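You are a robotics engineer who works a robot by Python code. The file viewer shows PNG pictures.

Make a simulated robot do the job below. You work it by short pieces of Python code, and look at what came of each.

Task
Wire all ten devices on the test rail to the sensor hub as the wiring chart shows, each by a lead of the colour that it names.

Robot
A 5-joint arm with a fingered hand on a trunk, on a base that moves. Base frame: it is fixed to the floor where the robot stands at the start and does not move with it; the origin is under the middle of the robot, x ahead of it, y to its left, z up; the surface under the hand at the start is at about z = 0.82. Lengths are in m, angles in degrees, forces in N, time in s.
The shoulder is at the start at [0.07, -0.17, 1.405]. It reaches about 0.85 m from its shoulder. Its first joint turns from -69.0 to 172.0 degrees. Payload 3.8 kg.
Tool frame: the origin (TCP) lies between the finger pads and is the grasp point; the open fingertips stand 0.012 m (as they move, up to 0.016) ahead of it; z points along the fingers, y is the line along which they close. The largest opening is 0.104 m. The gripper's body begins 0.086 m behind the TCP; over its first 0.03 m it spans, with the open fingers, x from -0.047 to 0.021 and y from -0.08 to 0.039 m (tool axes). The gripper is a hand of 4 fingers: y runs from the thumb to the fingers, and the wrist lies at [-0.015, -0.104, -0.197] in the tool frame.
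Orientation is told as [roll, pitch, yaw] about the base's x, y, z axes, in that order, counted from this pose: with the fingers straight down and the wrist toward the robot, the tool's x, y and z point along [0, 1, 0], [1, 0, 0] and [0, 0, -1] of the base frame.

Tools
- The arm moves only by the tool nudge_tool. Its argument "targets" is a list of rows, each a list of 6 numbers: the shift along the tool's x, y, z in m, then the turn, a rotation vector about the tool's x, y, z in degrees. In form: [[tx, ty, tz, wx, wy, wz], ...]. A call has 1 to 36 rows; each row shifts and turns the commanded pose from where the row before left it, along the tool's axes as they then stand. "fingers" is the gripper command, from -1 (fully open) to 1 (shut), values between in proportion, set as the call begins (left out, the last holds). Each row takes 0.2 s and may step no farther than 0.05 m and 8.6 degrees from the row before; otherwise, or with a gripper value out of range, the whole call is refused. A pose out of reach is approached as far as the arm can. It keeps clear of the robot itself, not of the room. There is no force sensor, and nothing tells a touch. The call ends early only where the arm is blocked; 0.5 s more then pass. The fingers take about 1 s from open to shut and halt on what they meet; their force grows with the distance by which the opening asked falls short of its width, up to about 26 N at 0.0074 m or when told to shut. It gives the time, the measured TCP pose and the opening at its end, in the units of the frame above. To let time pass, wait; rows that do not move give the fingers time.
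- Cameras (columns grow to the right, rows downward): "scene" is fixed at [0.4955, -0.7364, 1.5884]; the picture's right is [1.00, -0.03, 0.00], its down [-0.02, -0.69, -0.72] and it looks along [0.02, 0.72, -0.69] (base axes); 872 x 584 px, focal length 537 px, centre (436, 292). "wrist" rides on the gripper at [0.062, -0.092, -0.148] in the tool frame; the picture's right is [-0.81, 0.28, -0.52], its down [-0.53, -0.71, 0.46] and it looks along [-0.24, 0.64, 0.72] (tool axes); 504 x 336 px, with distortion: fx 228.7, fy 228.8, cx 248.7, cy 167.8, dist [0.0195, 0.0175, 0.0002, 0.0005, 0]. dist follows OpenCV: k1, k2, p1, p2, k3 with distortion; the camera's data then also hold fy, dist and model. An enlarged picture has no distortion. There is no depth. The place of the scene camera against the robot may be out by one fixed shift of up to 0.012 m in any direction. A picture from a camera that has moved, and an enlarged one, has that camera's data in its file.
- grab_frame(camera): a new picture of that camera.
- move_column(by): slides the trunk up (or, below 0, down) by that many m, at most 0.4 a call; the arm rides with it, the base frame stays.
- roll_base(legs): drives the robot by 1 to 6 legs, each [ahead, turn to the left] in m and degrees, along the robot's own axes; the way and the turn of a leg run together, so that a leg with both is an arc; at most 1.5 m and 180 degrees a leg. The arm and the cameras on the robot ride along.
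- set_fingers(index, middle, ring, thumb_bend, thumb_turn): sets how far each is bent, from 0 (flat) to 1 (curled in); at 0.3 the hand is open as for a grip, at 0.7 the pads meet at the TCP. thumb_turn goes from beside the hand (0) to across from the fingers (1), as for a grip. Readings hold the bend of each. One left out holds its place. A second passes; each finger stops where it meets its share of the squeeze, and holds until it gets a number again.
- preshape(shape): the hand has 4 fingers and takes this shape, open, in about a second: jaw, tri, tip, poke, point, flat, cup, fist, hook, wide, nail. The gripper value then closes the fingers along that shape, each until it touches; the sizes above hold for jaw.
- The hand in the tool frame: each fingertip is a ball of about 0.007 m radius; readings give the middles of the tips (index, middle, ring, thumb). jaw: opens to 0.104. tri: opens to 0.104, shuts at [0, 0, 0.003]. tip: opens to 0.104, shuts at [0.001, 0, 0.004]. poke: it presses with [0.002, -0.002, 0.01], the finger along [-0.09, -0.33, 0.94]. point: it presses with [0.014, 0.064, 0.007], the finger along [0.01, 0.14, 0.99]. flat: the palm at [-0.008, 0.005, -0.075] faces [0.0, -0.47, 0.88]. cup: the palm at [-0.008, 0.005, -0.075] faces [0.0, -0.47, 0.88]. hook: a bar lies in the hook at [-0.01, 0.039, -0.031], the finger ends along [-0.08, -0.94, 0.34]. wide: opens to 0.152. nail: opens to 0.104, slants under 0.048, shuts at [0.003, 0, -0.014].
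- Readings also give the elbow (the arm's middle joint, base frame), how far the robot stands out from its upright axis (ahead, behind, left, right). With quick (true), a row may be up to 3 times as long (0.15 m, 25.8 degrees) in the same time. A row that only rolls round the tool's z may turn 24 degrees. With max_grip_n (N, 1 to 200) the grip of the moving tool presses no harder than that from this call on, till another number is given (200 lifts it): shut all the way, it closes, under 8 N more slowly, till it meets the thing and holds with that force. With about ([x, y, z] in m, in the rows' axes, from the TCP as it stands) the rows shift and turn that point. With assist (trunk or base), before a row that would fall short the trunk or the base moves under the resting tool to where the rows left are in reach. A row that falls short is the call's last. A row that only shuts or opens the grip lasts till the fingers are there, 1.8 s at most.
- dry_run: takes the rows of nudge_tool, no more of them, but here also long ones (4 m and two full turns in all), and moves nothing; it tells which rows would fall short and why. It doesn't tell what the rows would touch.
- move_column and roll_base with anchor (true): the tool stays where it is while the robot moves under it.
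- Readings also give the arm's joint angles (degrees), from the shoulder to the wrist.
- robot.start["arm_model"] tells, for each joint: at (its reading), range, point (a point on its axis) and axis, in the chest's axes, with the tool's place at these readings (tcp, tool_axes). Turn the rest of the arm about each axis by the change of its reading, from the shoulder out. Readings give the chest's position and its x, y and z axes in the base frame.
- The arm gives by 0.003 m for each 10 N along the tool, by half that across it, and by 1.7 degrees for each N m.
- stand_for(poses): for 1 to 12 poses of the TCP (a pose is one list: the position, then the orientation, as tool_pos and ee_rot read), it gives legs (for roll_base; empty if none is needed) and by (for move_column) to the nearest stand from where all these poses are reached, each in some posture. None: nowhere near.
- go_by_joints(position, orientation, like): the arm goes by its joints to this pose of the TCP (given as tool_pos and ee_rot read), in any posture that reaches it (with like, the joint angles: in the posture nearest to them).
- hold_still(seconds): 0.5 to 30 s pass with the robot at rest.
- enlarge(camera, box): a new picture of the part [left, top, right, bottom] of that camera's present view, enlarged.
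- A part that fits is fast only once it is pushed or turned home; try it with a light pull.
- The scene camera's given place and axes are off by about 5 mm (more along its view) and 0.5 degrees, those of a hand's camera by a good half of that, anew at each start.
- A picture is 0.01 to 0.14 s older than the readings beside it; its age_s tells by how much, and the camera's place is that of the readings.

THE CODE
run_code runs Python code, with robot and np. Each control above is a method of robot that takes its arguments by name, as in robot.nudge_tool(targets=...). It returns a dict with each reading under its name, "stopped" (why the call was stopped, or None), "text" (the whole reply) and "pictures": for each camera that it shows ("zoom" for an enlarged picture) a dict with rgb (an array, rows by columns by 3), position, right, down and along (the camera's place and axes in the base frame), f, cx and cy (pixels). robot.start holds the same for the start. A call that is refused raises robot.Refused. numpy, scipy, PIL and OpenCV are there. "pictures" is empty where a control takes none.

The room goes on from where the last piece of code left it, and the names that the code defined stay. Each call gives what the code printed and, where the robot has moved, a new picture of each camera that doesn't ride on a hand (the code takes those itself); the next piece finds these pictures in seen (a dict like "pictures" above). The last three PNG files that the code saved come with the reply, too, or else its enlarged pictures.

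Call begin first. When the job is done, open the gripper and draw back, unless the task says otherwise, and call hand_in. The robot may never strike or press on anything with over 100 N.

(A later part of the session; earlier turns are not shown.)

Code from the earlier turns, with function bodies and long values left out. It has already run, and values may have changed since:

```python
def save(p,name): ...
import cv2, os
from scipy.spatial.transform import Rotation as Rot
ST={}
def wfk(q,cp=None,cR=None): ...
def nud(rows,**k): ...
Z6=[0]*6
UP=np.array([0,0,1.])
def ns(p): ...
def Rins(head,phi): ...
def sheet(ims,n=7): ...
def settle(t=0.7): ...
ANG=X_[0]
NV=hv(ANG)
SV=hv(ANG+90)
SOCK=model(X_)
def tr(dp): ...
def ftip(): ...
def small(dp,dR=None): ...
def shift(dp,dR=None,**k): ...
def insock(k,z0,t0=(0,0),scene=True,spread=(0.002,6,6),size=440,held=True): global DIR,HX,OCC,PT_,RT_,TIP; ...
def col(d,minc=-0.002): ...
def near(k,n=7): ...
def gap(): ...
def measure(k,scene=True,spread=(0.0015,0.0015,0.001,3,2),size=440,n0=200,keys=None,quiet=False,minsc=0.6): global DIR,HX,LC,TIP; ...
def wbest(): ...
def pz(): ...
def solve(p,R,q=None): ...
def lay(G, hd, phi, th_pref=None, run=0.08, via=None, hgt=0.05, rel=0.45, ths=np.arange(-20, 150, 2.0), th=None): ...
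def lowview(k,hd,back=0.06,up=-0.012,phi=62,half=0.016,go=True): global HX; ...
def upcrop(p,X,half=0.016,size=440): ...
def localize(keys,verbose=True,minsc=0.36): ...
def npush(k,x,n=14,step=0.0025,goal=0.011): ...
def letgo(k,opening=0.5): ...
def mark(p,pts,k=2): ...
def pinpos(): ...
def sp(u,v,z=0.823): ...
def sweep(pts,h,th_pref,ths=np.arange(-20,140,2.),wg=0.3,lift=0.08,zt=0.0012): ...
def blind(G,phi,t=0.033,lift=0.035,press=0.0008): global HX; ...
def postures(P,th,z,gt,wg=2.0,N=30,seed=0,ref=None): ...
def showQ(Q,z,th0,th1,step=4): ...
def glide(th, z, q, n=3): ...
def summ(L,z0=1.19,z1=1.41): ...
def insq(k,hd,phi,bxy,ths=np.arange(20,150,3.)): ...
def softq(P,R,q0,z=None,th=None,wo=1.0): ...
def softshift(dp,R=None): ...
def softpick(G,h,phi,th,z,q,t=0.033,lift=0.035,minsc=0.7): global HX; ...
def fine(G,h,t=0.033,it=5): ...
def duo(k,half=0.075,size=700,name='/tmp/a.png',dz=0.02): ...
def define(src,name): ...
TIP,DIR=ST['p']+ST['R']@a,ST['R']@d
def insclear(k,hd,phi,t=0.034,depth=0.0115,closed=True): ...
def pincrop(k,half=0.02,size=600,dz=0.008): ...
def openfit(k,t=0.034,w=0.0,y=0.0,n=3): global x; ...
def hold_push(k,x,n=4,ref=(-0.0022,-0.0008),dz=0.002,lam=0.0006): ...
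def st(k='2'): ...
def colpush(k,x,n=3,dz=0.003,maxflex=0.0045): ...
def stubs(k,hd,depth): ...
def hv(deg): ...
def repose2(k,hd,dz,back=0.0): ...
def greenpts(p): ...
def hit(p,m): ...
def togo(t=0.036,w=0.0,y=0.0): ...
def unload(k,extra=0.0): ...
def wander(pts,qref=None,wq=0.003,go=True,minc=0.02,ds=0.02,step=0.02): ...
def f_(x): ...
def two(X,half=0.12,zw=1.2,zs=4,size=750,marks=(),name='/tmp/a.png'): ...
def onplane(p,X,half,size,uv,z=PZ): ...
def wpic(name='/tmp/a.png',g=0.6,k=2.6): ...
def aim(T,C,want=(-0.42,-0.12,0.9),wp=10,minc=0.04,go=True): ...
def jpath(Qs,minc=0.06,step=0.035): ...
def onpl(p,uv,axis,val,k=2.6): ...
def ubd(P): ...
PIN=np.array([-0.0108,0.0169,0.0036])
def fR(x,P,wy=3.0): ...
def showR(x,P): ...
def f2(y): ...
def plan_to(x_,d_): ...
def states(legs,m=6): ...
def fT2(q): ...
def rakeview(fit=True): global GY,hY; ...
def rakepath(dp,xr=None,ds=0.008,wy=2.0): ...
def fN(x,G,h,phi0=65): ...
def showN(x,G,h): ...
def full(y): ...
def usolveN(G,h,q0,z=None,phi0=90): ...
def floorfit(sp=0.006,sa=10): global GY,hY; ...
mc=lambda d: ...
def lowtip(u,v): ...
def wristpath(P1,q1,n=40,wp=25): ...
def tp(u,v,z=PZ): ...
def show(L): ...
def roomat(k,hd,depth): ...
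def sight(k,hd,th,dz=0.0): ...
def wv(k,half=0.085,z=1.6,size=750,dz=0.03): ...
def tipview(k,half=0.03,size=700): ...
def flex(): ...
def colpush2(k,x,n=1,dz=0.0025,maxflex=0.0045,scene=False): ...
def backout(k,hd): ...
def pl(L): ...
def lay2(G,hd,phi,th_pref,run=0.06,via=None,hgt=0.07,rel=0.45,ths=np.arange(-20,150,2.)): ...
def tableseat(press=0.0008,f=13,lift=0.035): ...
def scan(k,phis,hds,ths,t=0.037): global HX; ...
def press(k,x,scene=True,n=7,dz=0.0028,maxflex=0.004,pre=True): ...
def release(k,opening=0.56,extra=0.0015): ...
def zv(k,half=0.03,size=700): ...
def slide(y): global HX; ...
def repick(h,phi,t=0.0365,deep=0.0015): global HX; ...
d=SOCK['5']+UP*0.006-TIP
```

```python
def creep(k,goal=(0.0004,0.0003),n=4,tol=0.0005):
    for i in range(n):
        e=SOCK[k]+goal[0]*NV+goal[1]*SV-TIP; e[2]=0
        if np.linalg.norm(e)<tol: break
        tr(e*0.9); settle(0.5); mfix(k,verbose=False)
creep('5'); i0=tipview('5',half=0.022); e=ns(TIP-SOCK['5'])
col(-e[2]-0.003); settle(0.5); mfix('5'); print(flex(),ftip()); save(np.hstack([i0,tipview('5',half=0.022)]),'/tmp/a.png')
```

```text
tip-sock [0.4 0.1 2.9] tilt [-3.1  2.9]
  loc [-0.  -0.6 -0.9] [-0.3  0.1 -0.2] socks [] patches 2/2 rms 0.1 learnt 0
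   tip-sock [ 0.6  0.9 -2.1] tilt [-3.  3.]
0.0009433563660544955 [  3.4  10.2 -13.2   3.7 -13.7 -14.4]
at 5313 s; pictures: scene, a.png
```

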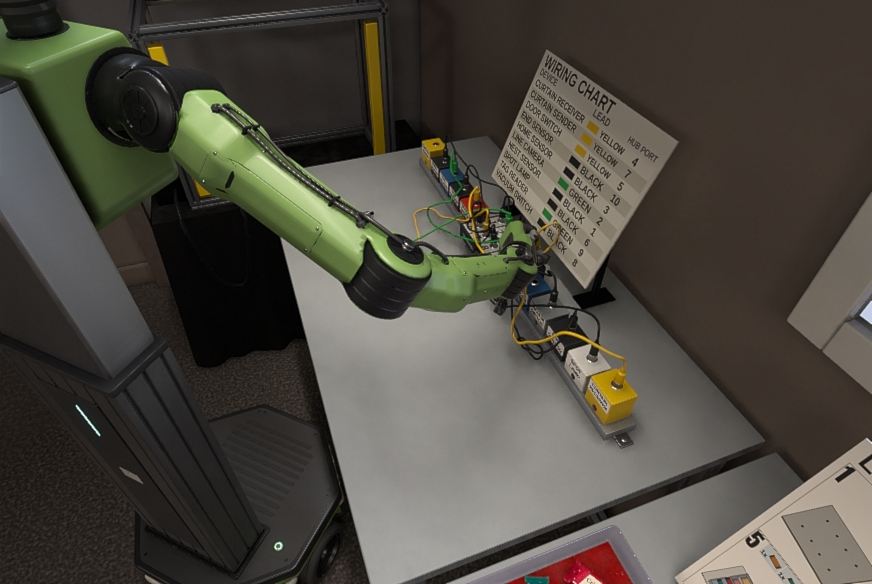

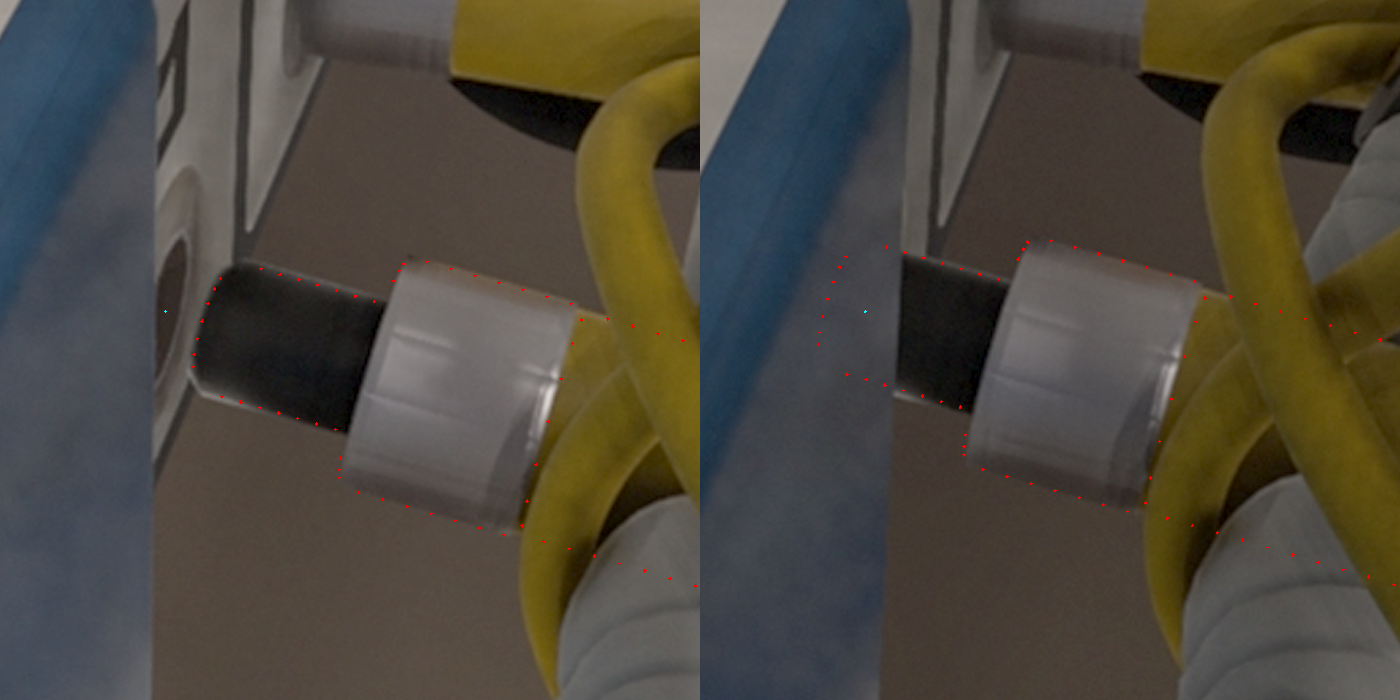

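```python
tr(-NV*0.0012+SV*0.0006); settle(0.5); x=np.array([0.0021,-1.5,2,0,0.])
x=colpush2('5',x,n=2,dz=0.0028); save(np.hstack([zv('5',half=0.025),wv('5',size=700)]),'/tmp/a.png')
```

```text
5 depth 3.0 tilt n -2.2 s 0.4 [0.69] HX [34.8  1.5 -1.4 65.  -4.5] tool [13.1  3.8 27.6] [  3.4  10.2 -13.2   1.8 -14.  -15.2]
   chest z 1.2860 flex 0.0015 gap 24.2 w 0.9
5 depth 4.8 tilt n -2.6 s -0.4 [0.56] HX [34.7  1.7 -1.3 65.5 -5.3] tool [13.2  4.1 25.7] [  3.4  10.2 -13.2   1.8 -14.  -15.2]
   chest z 1.2819 flex 0.0023 gap 24.2 w 1.0
at 5316 s; pictures: scene, b.png, a.png
```

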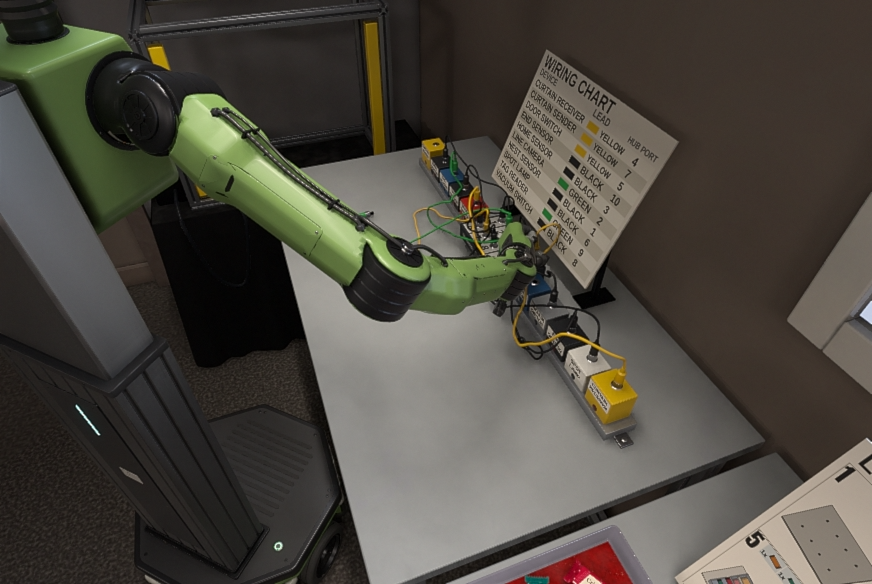

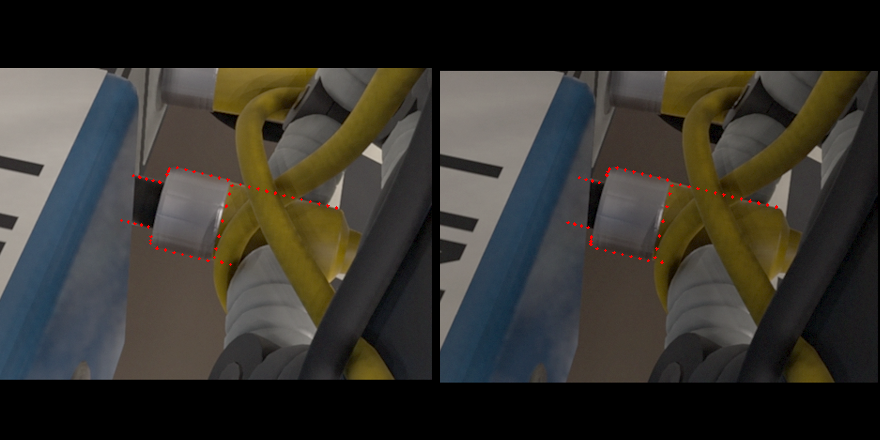

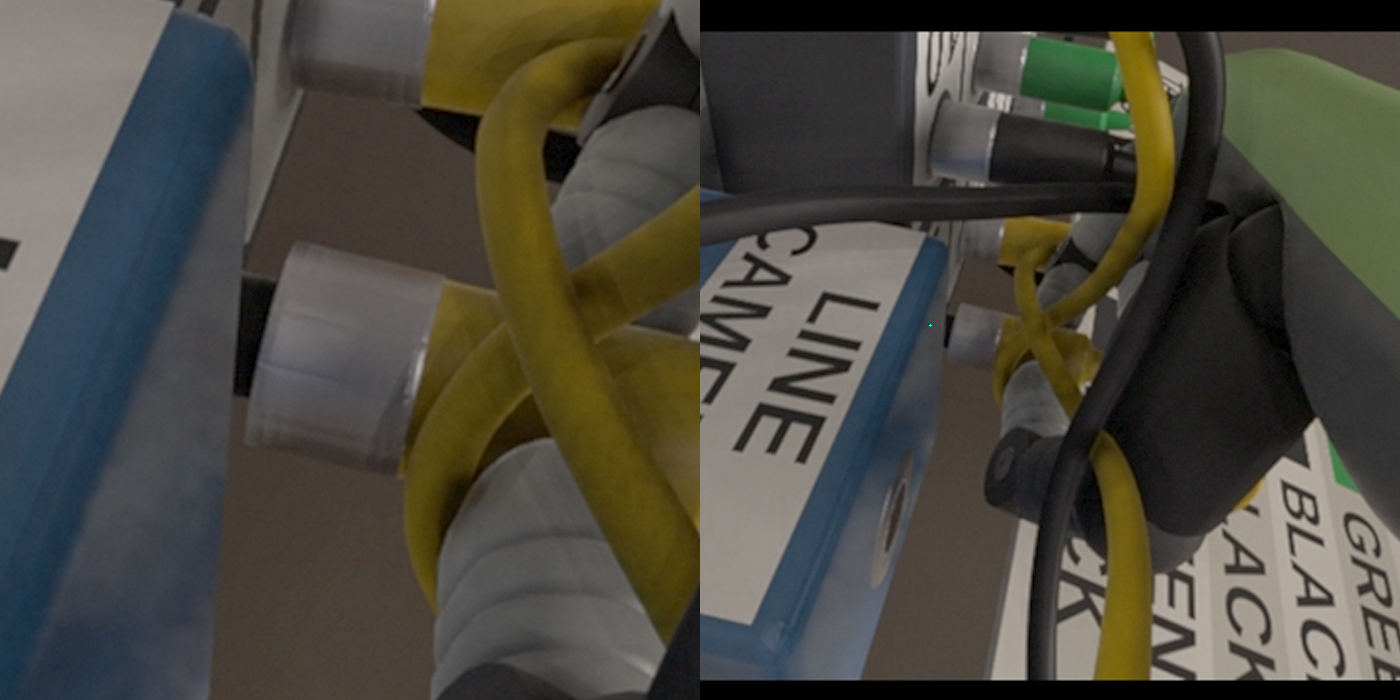

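```python
def pitchup(deg,hd):
    dR=Rins(ANG+hd,60-deg)@Rins(ANG+hd,60).T; p0,R0_=wfk(ST['q']); r=R0_@PIN; shift(r-dR@r,dR); settle(0.5)
ims=[]
for i in range(3):
    pitchup(3.3,12.5); x,o=insock('5',x[0],x[1:3]*0.5,scene=False,spread=(0.002,3,3)); ims+=o; print('   flex %.4f gap %.1f w %.1f'%(flex(),gap(),wbest()))
    tl=np.r_[DIR[:2],0]
    if np.degrees(np.linalg.norm(tl))>3: tr(np.clip(tl*0.022,-0.002,0.002)); settle(0.5)
    if gap()<20 or x[0]<0.002: break
save(sheet(ims,3),'/tmp/b.png'); save(np.hstack([zv('5',half=0.025),wv('5',size=700)]),'/tmp/a.png')
```

```text
5 depth 0.8 tilt n -3.6 s -0.1 [0.77] HX [33.4  1.9 -1.1 63.1 -4.4] tool [13.   4.2 27.6] [  3.4  10.2 -13.2   0.9 -13.8 -14.8]
   flex 0.0021 gap 24.0 w 1.0
at 5319 s; pictures: scene, b.png, a.png
```

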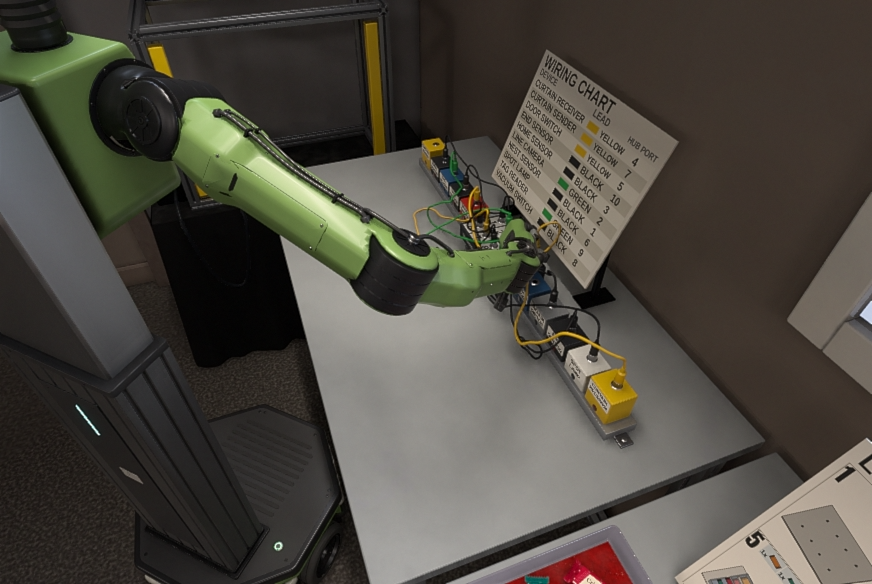

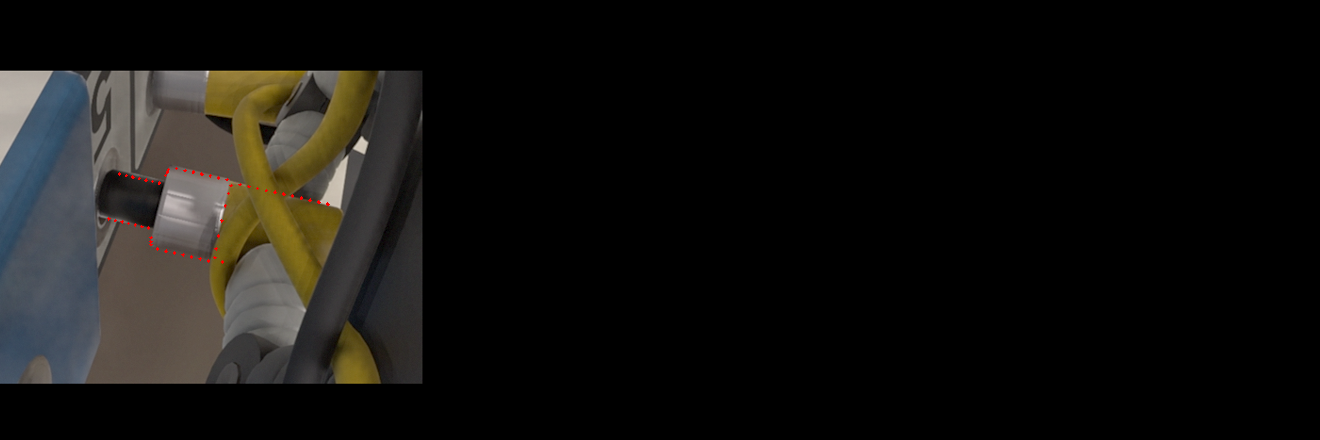

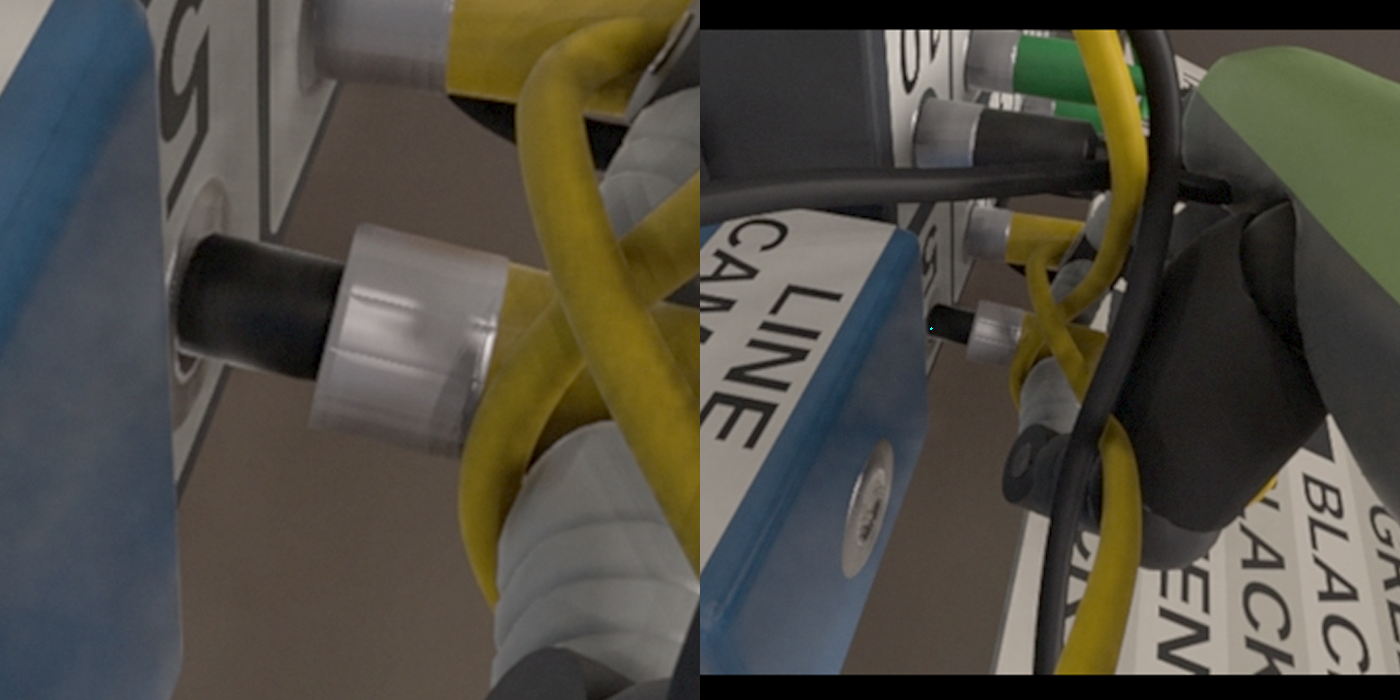

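```python
col(0.003); settle(0.5); print(flex()); H=hv(ANG+12.5); tr(-H*0.002); settle(0.5); tr(-H*0.002); settle(0.5); print(flex(),gap())
nud([Z6],fingers=1,max_grip_n=18); col(0.0075); col(0.004); settle(0.5)
o=measure('5',scene=False,spread=(0.001,0.001,0.001,5,3),n0=500,minsc=0.3); print(wbest(),ftip(),flex(),headnow2())
save(np.hstack([tipview('5'),wv('5',size=700)]),'/tmp/a.png')
```

```text
0.0014264943770762903
0.0014265287653754514 24.0
  loc [-0.  -0.2  0.2] [-0.   0.5  0.1] socks [] patches 4/4 rms 0.5 learnt 0
HX [35.   1.8 -1.4 63.9 -3. ] [1.12] | tip-sock n,s,z [-1.8 -1.4  5.2] tilt [-4.7  1. ] gap 23.6
1.5 [  3.4  10.2 -13.2   2.3 -13.4 -14.2] 0.0006853691733591375 12.823521146946113
at 5324 s; pictures: scene, a.png
```

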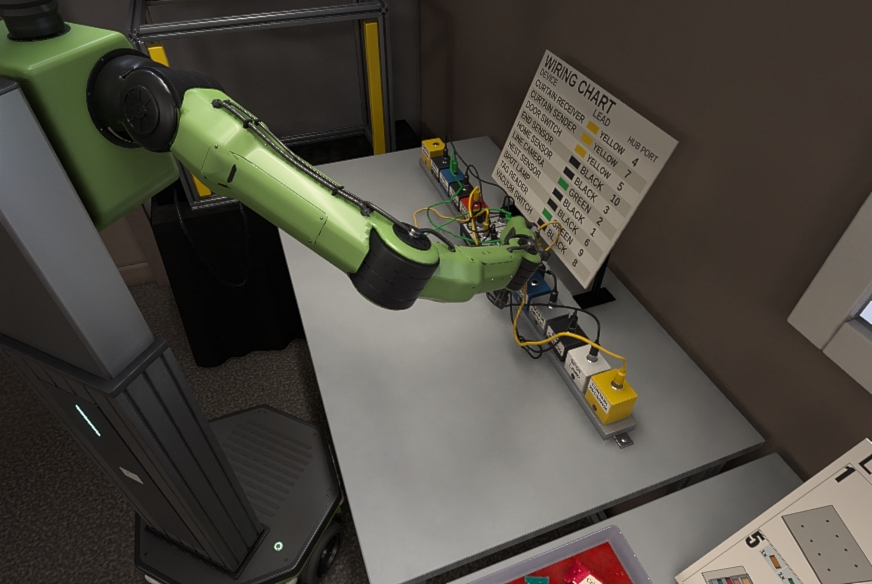

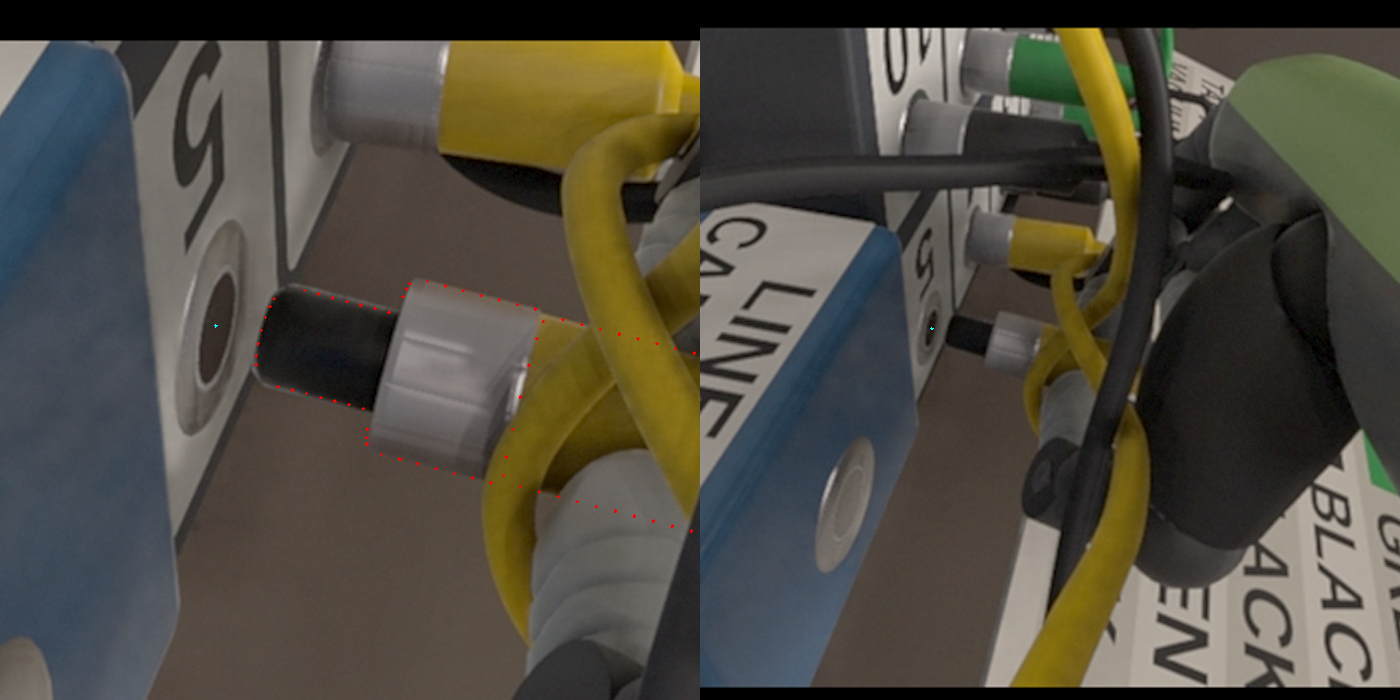

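```python
def shiftdown(dp,dR=None,maxdz=0.002):
    # like shift, but in small parts and erring downward, so that a pin stays in its socket
    _,dz,_=small(np.array(dp,float),dR); n=max(1,int(np.ceil(abs(dz)/maxdz))); r=None if dR is None else Rot.from_rotvec(Rot.from_matrix(dR).as_rotvec()/n).as_matrix()
    for i in range(n):
        rows,d,q=small(np.array(dp,float)/n,r)
        if d<-0.0002: col(d)
        nud(rows)
        if d>0.0002: col(d)
    settle(0.5); return round(dz*1000,1)
print([round(small(v*0.004)[1]*1000,1) for v in (-H,SV,NV)])
col(0.003); pitchup(3.0,12.5); o=measure('5',scene=False,spread=(0.001,0.001,0.001,3,2),n0=400,minsc=0.3)
shift(SOCK['5']+UP*0.004+NV*0.0004+SV*0.0002-TIP); settle(0.5); o=measure('5',scene=False,spread=(0.001,0.001,0.001,2,2),n0=400,minsc=0.3); creep('5',goal=(0.0005,0.0001)); print(wbest(),ftip(),flex(),headnow2())
save(np.hstack([tipview('5',half=0.022),wv('5',size=700)]),'/tmp/a.png')
```

```text
[np.float64(6.2), np.float64(-2.6), np.float64(-6.1)]
  loc [0.7 1.1 0.4] [ 0.7 -0.6  0.7] socks ['5'] patches 4/4 rms 0.8 learnt 0
HX [35.2  1.7 -1.4 62.7 -4.1] [1.09] | tip-sock n,s,z [-3.4 -0.7  9.3] tilt [-6.3 -0.2] gap 22.7
  loc [-0.   0.8  0.1] [ 0.5  0.3 -0.6] socks [] patches 4/4 rms 0.7 learnt 0
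HX [35.2  2.2 -1.1 63.2 -5. ] [1.01] | tip-sock n,s,z [0.9 0.7 5.4] tilt [-6.7 -1.2] gap 22.6
   tip-sock [0.9 0.7 5.4] tilt [-6.7 -1.2]
   tip-sock [1.3 0.1 5.5] tilt [-6.6 -1.1]
   tip-sock [0.9 0.7 4.9] tilt [-6.6 -1.1]
   tip-sock [0.6 0.9 5. ] tilt [-6.6 -1.2]
0.8 [  4.3   9.2 -13.1   2.3 -13.4 -14.2] 0.000969289982579627 13.057718046619335
at 5333 s; pictures: scene, a.png
```

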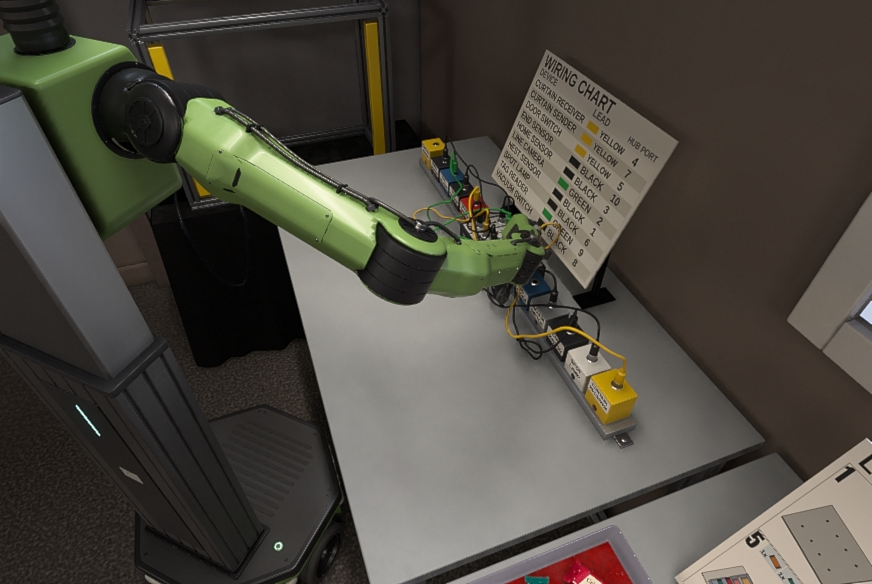

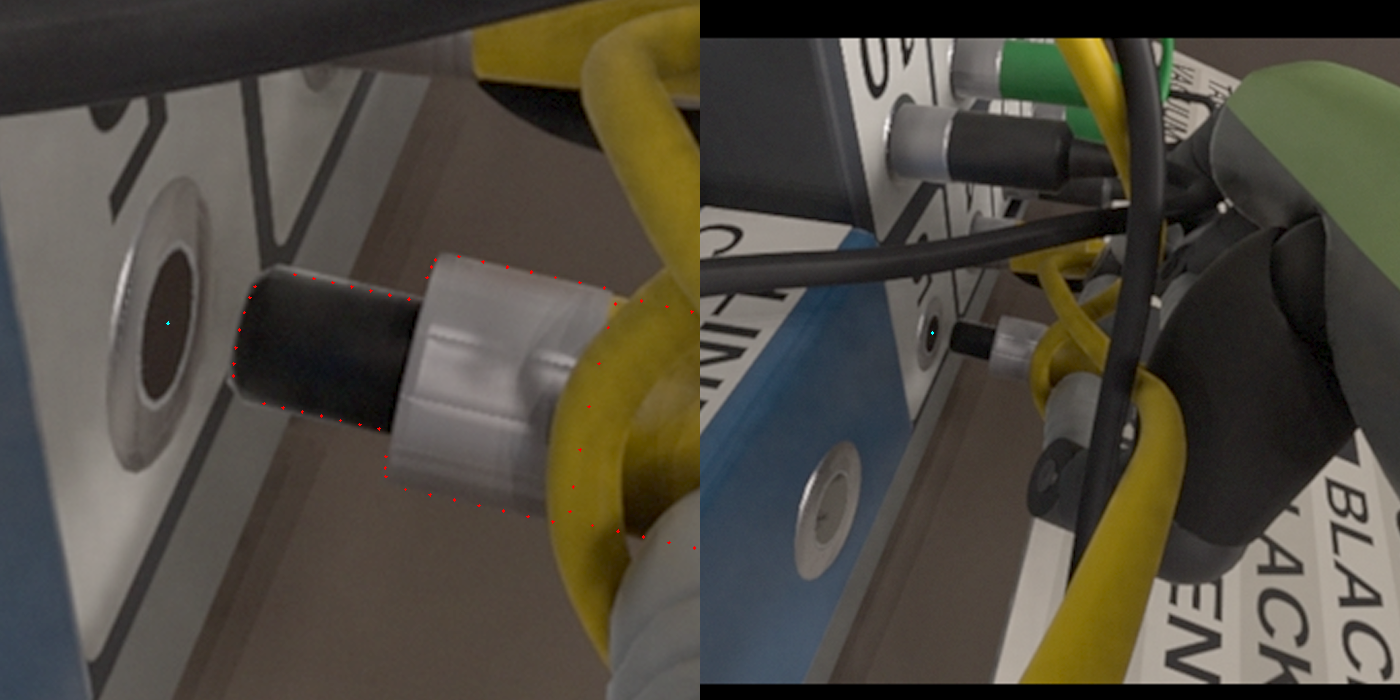

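```python
col(-0.003); settle(0.5); mfix('5'); e=SOCK['5']+0.0005*NV-0.0001*SV-TIP; e[2]=0
if np.linalg.norm(e)>0.0005: shift(e); settle(0.5); mfix('5')
i0=tipview('5',half=0.022); e=ns(TIP-SOCK['5']); col(-e[2]-0.003); settle(0.5); mfix('5'); print(flex(),ftip()); save(np.hstack([i0,tipview('5',half=0.022)]),'/tmp/a.png')
```

```text
loc [-0.1  0.7  1. ] [ 0.5 -0.2  0.5] socks ['5'] patches 2/2 rms 0.1 learnt 0
   tip-sock [0.1 0.4 2.2] tilt [-6.6 -1.1]
  loc [-0.1  0.7  1. ] [ 0.6 -0.2  0.8] socks ['5'] patches 2/2 rms 0.3 learnt 0
   tip-sock [0.5 0.3 2.4] tilt [-6.5 -1. ]
  loc [-0.5  0.3 -0.5] [ 0.1  0.4 -0.3] socks [] patches 4/4 rms 0.6 learnt 0
   tip-sock [ 1.1  0.7 -1.5] tilt [-6.5 -0.9]
0.0014264985343996489 [  4.3   9.2 -13.1   2.3 -13.4 -14.2]
at 5336 s; pictures: scene, a.png
```

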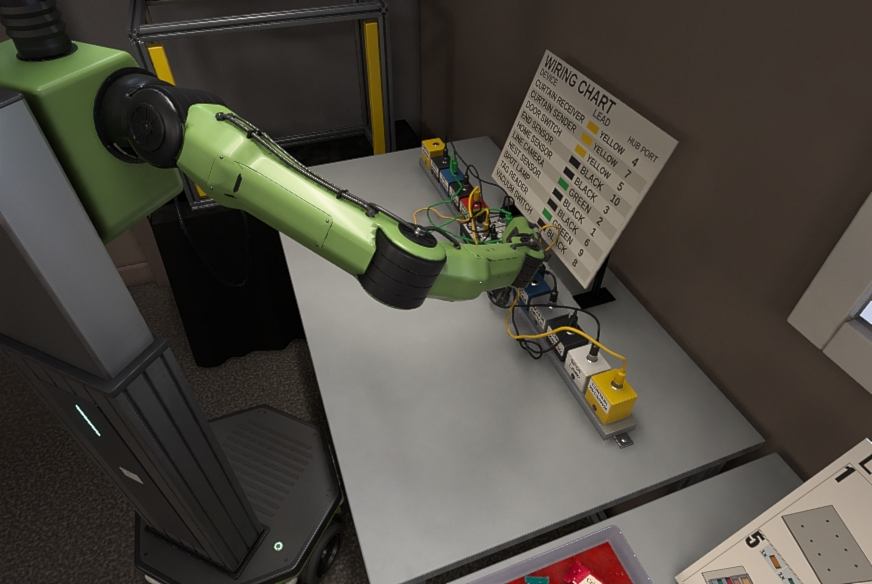

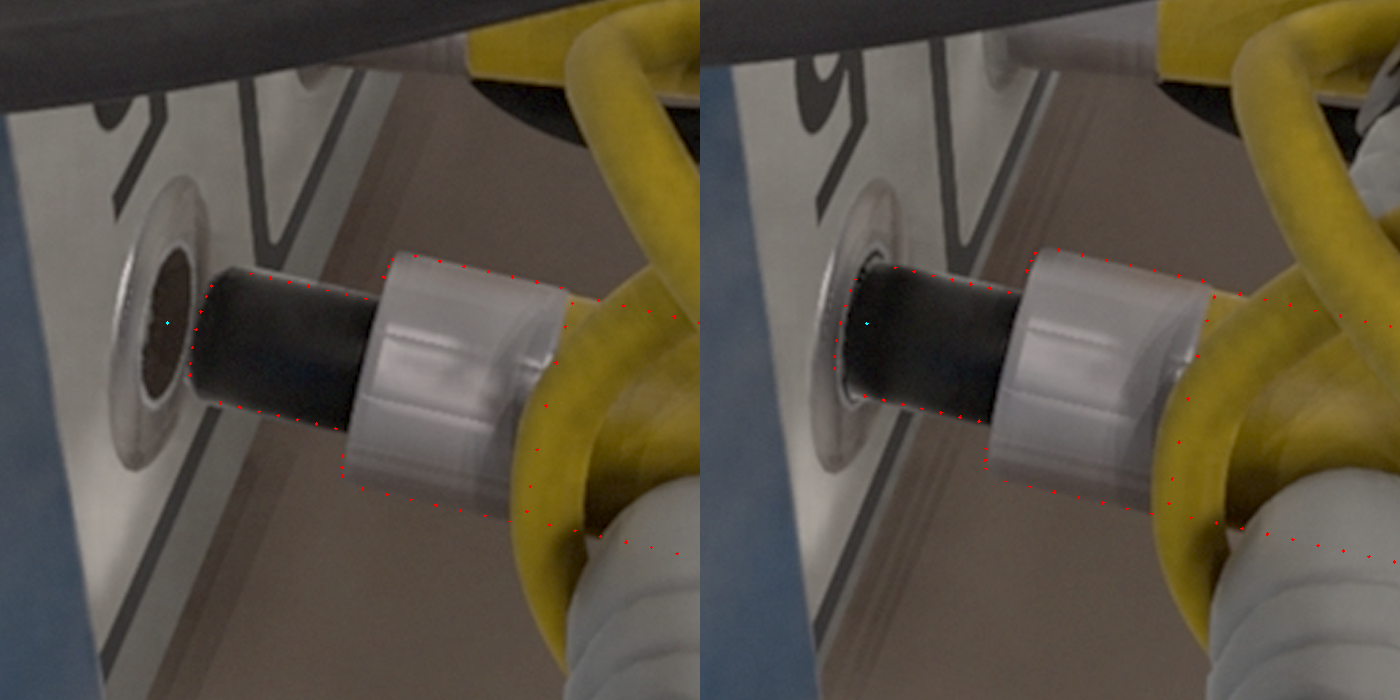

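```python
x=np.array([0.0015,-6.5,-0.9,0,0.]); ims=[]
for i in range(3):
    col(-0.0025); settle(0.5); x,o=insock('5',x[0]+0.001,x[1:3]*0.8,scene=False,spread=(0.002,3,3)); ims+=o; print('   flex %.4f gap %.1f w %.1f'%(flex(),gap(),wbest()))
    if flex()>0.003 or gap()<20: break
    tl=np.r_[DIR[:2],0]
    if x[0]>0.002 and np.degrees(np.linalg.norm(tl))>2.2: print(shiftdown(np.clip(tl*0.026,-0.0025,0.0025)))
x,o=insock('5',x[0],x[1:3]*0.5,scene=False,spread=(0.002,3,3)); ims+=o; print(flex())
save(sheet(ims,4),'/tmp/b.png'); save(np.hstack([zv('5',half=0.025),wv('5',size=700)]),'/tmp/a.png')
```

```text
5 depth 2.6 tilt n -7.6 s -0.9 [0.72] HX [35.   1.8 -1.8 64.1 -4.9] tool [15.7  4.6 26.5] [  4.3   9.2 -13.1   0.7 -14.2 -14.4]
   flex 0.0021 gap 23.4 w 0.8
5.2
5 depth 2.2 tilt n -4.7 s 0.2 [0.76] HX [34.8  1.3 -2.  61.3 -4.3] tool [14.4  4.4 26.8] [  4.3   9.2 -13.1   0.7 -14.1 -15.2]
   flex 0.0015 gap 23.3 w 0.7
3.6
5 depth 2.6 tilt n -2.2 s 0.7 [0.8] HX [34.6  0.7 -2.4 58.6 -4.2] tool [13.5  4.6 26.2] [  4.3   9.2 -13.1   0.7 -14.1 -15.2]
   flex 0.0014 gap 23.3 w 0.5
1.7
5 depth 2.6 tilt n -1.5 s 0.6 [0.81] HX [34.7  0.6 -2.4 58.4 -4.6] tool [13.   4.7 26.5] [  4.3   9.2 -13.1   0.7 -14.1 -15.2]
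0.0009534352400627959
at 5347 s; pictures: scene, b.png, a.png
```

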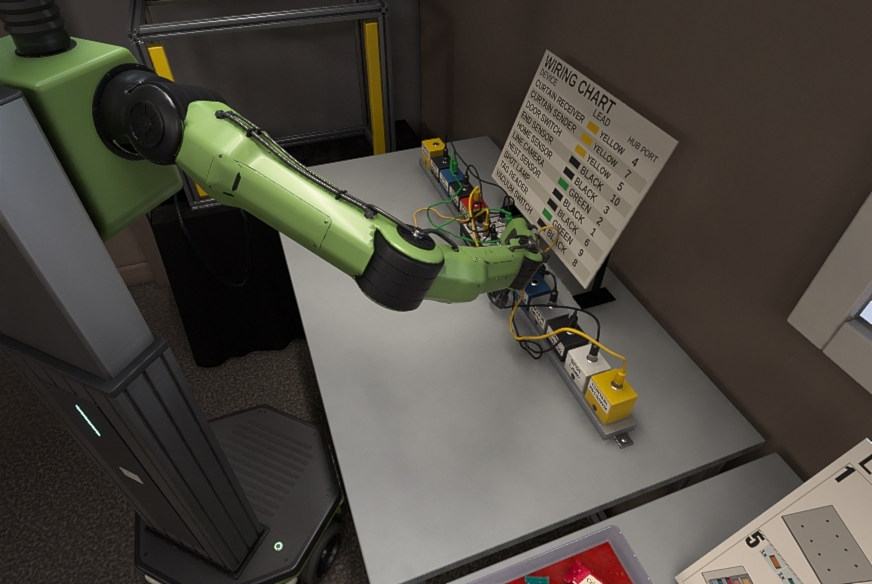

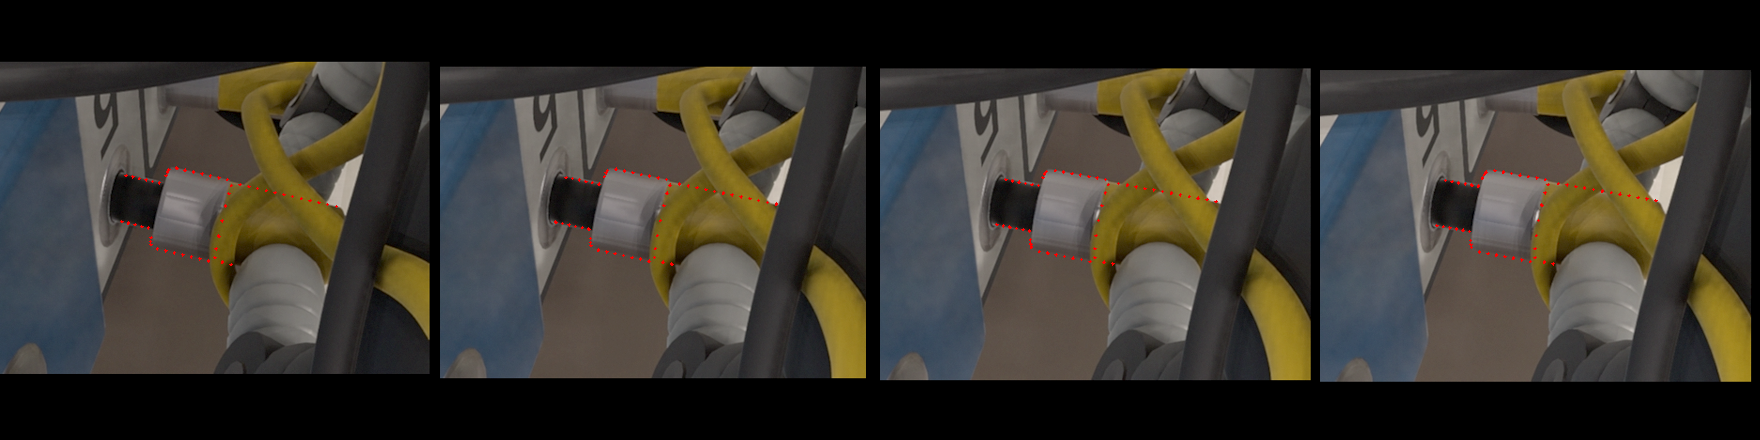

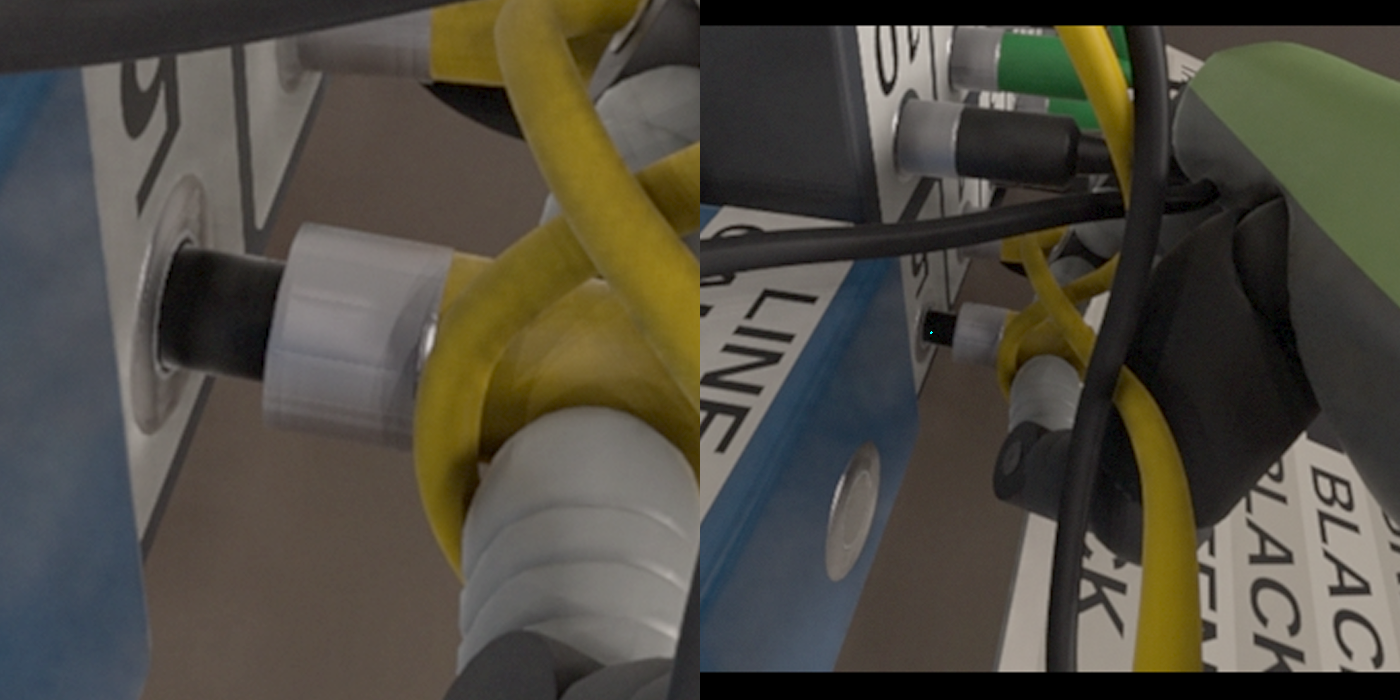

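```python
nud([Z6],fingers=1,max_grip_n=200); settle(0.5); print(gap(),ftip())
x=colpush2('5',x,n=5,dz=0.0028,maxflex=0.0036); save(np.hstack([zv('5',half=0.025),wv('5',size=700)]),'/tmp/a.png')
```

```text
23.3 [  2.8   9.2 -12.7   0.7 -14.1 -15.2]
5 depth 3.7 tilt n -2.6 s -0.5 [0.73] HX [34.4  1.4 -1.9 59.5 -5.4] tool [13.   4.6 25.1] [  2.8   9.2 -12.7   0.7 -14.1 -15.2]
   chest z 1.2625 flex 0.0020 gap 23.3 w 0.7
5 depth 4.9 tilt n -2.7 s 0.0 [0.67] HX [34.1  1.  -2.1 59.5 -4.9] tool [13.4  4.7 23.5] [  2.8   9.2 -12.7   0.6 -13.4 -15.3]
   chest z 1.2575 flex 0.0028 gap 22.6 w 1.1
5 depth 6.2 tilt n -4.6 s -3.4 [0.62] HX [34.3  2.8 -0.9 62.  -8.1] tool [12.6  5.1 22.5] [  2.8   9.2 -12.7   0.5 -12.8 -15.3]
   chest z 1.2575 flex 0.0031 gap 22.0 w 1.6
5 depth 6.5 tilt n -2.0 s -1.8 [0.66] HX [33.4  1.3 -1.8 59.2 -7.1] tool [12.5  5.4 21.2] [  2.8   9.2 -12.7   0.5 -12.8 -15.3]
   chest z 1.2555 flex 0.0040 gap 22.0 w 1.3
at 5353 s; pictures: scene, b.png, a.png
```

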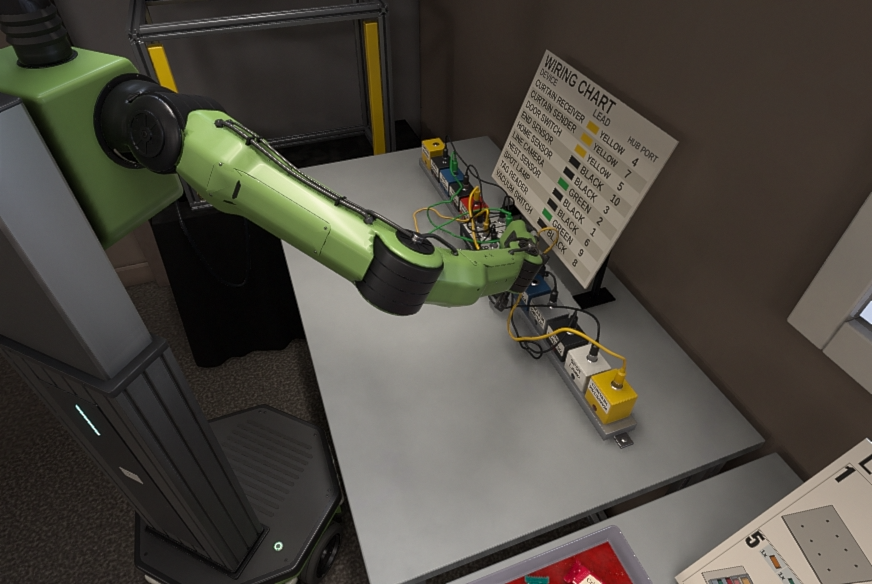

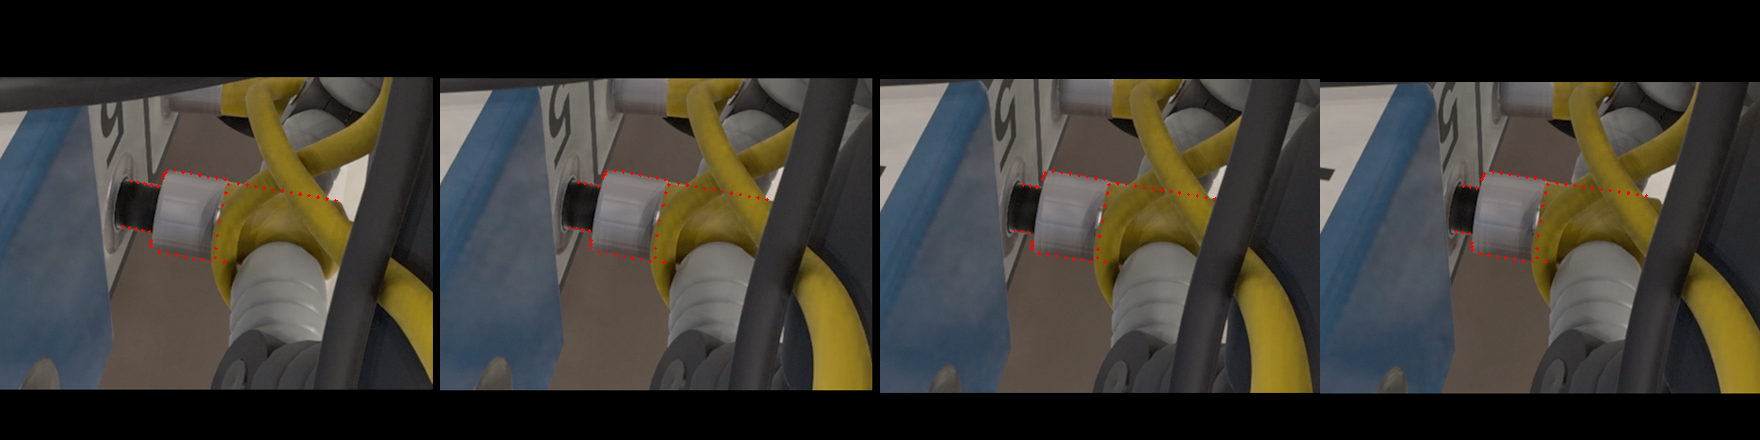

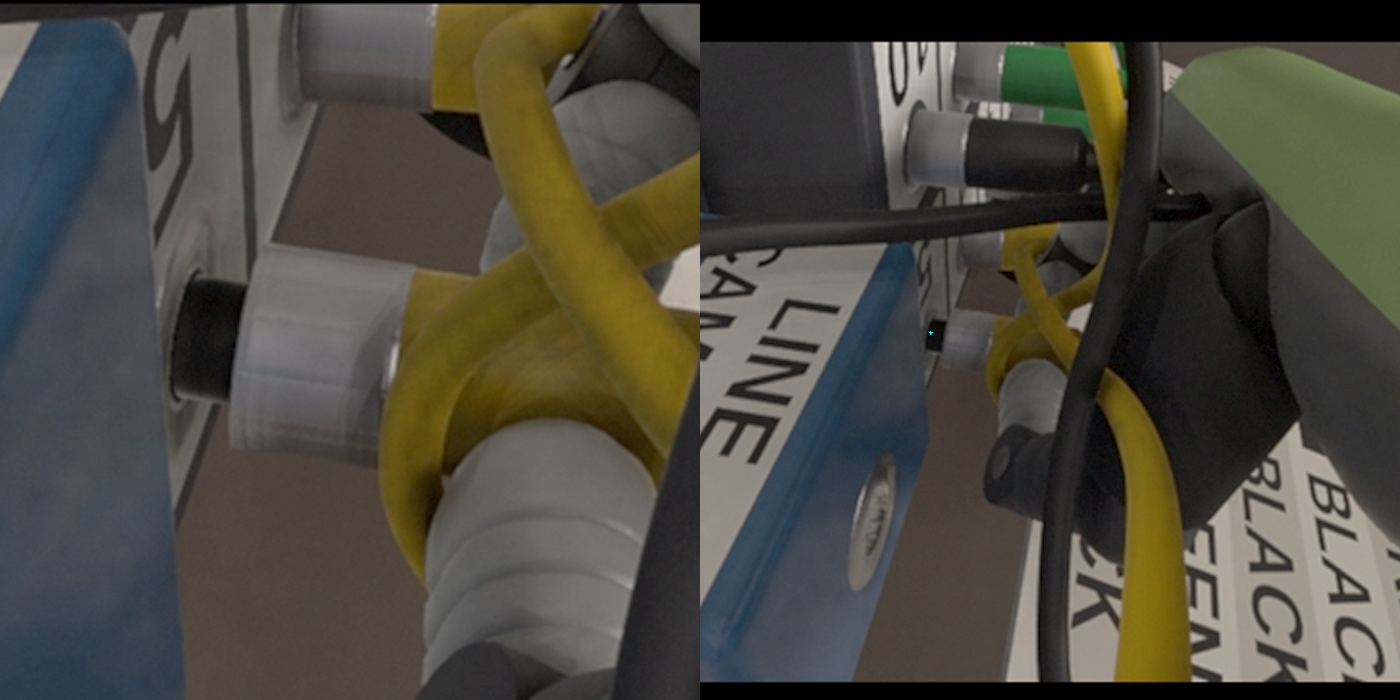

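```python
col(0.003); settle(0.5)
for f in (0.85,0.74,0.64): nud([Z6]*2,fingers=f)
settle(0.5); print(gap(),flex()); col(0.007); col(0.007); settle(0.5); print(flex(),ftip())
x,o=insock('5',0.0065,(-3,-1),scene=False,spread=(0.002,4,4)); dp=togo(t=0.0395,w=0.0006,y=-0.0008); print(np.round(ns(dp)*1000,1)); save(np.hstack([cv2.resize(o[0],(700,700)),wv('5',size=700)]),'/tmp/a.png')
```

```text
27.5 0.0021976179021816577
0.000519016648650154 [  3.5  12.8 -14.6   3.4 -15.9 -15.3]
5 depth 5.7 tilt n 1.0 s 2.9 [0.82] HX [40.3 -0.6 -2.8 55.3 -2.3] tool [12.6  3.7 29. ] [  3.5  12.8 -14.6   3.4 -15.9 -15.3]
[-0.8 -2.1 -0.9]
at 5359 s; pictures: scene, a.png
```

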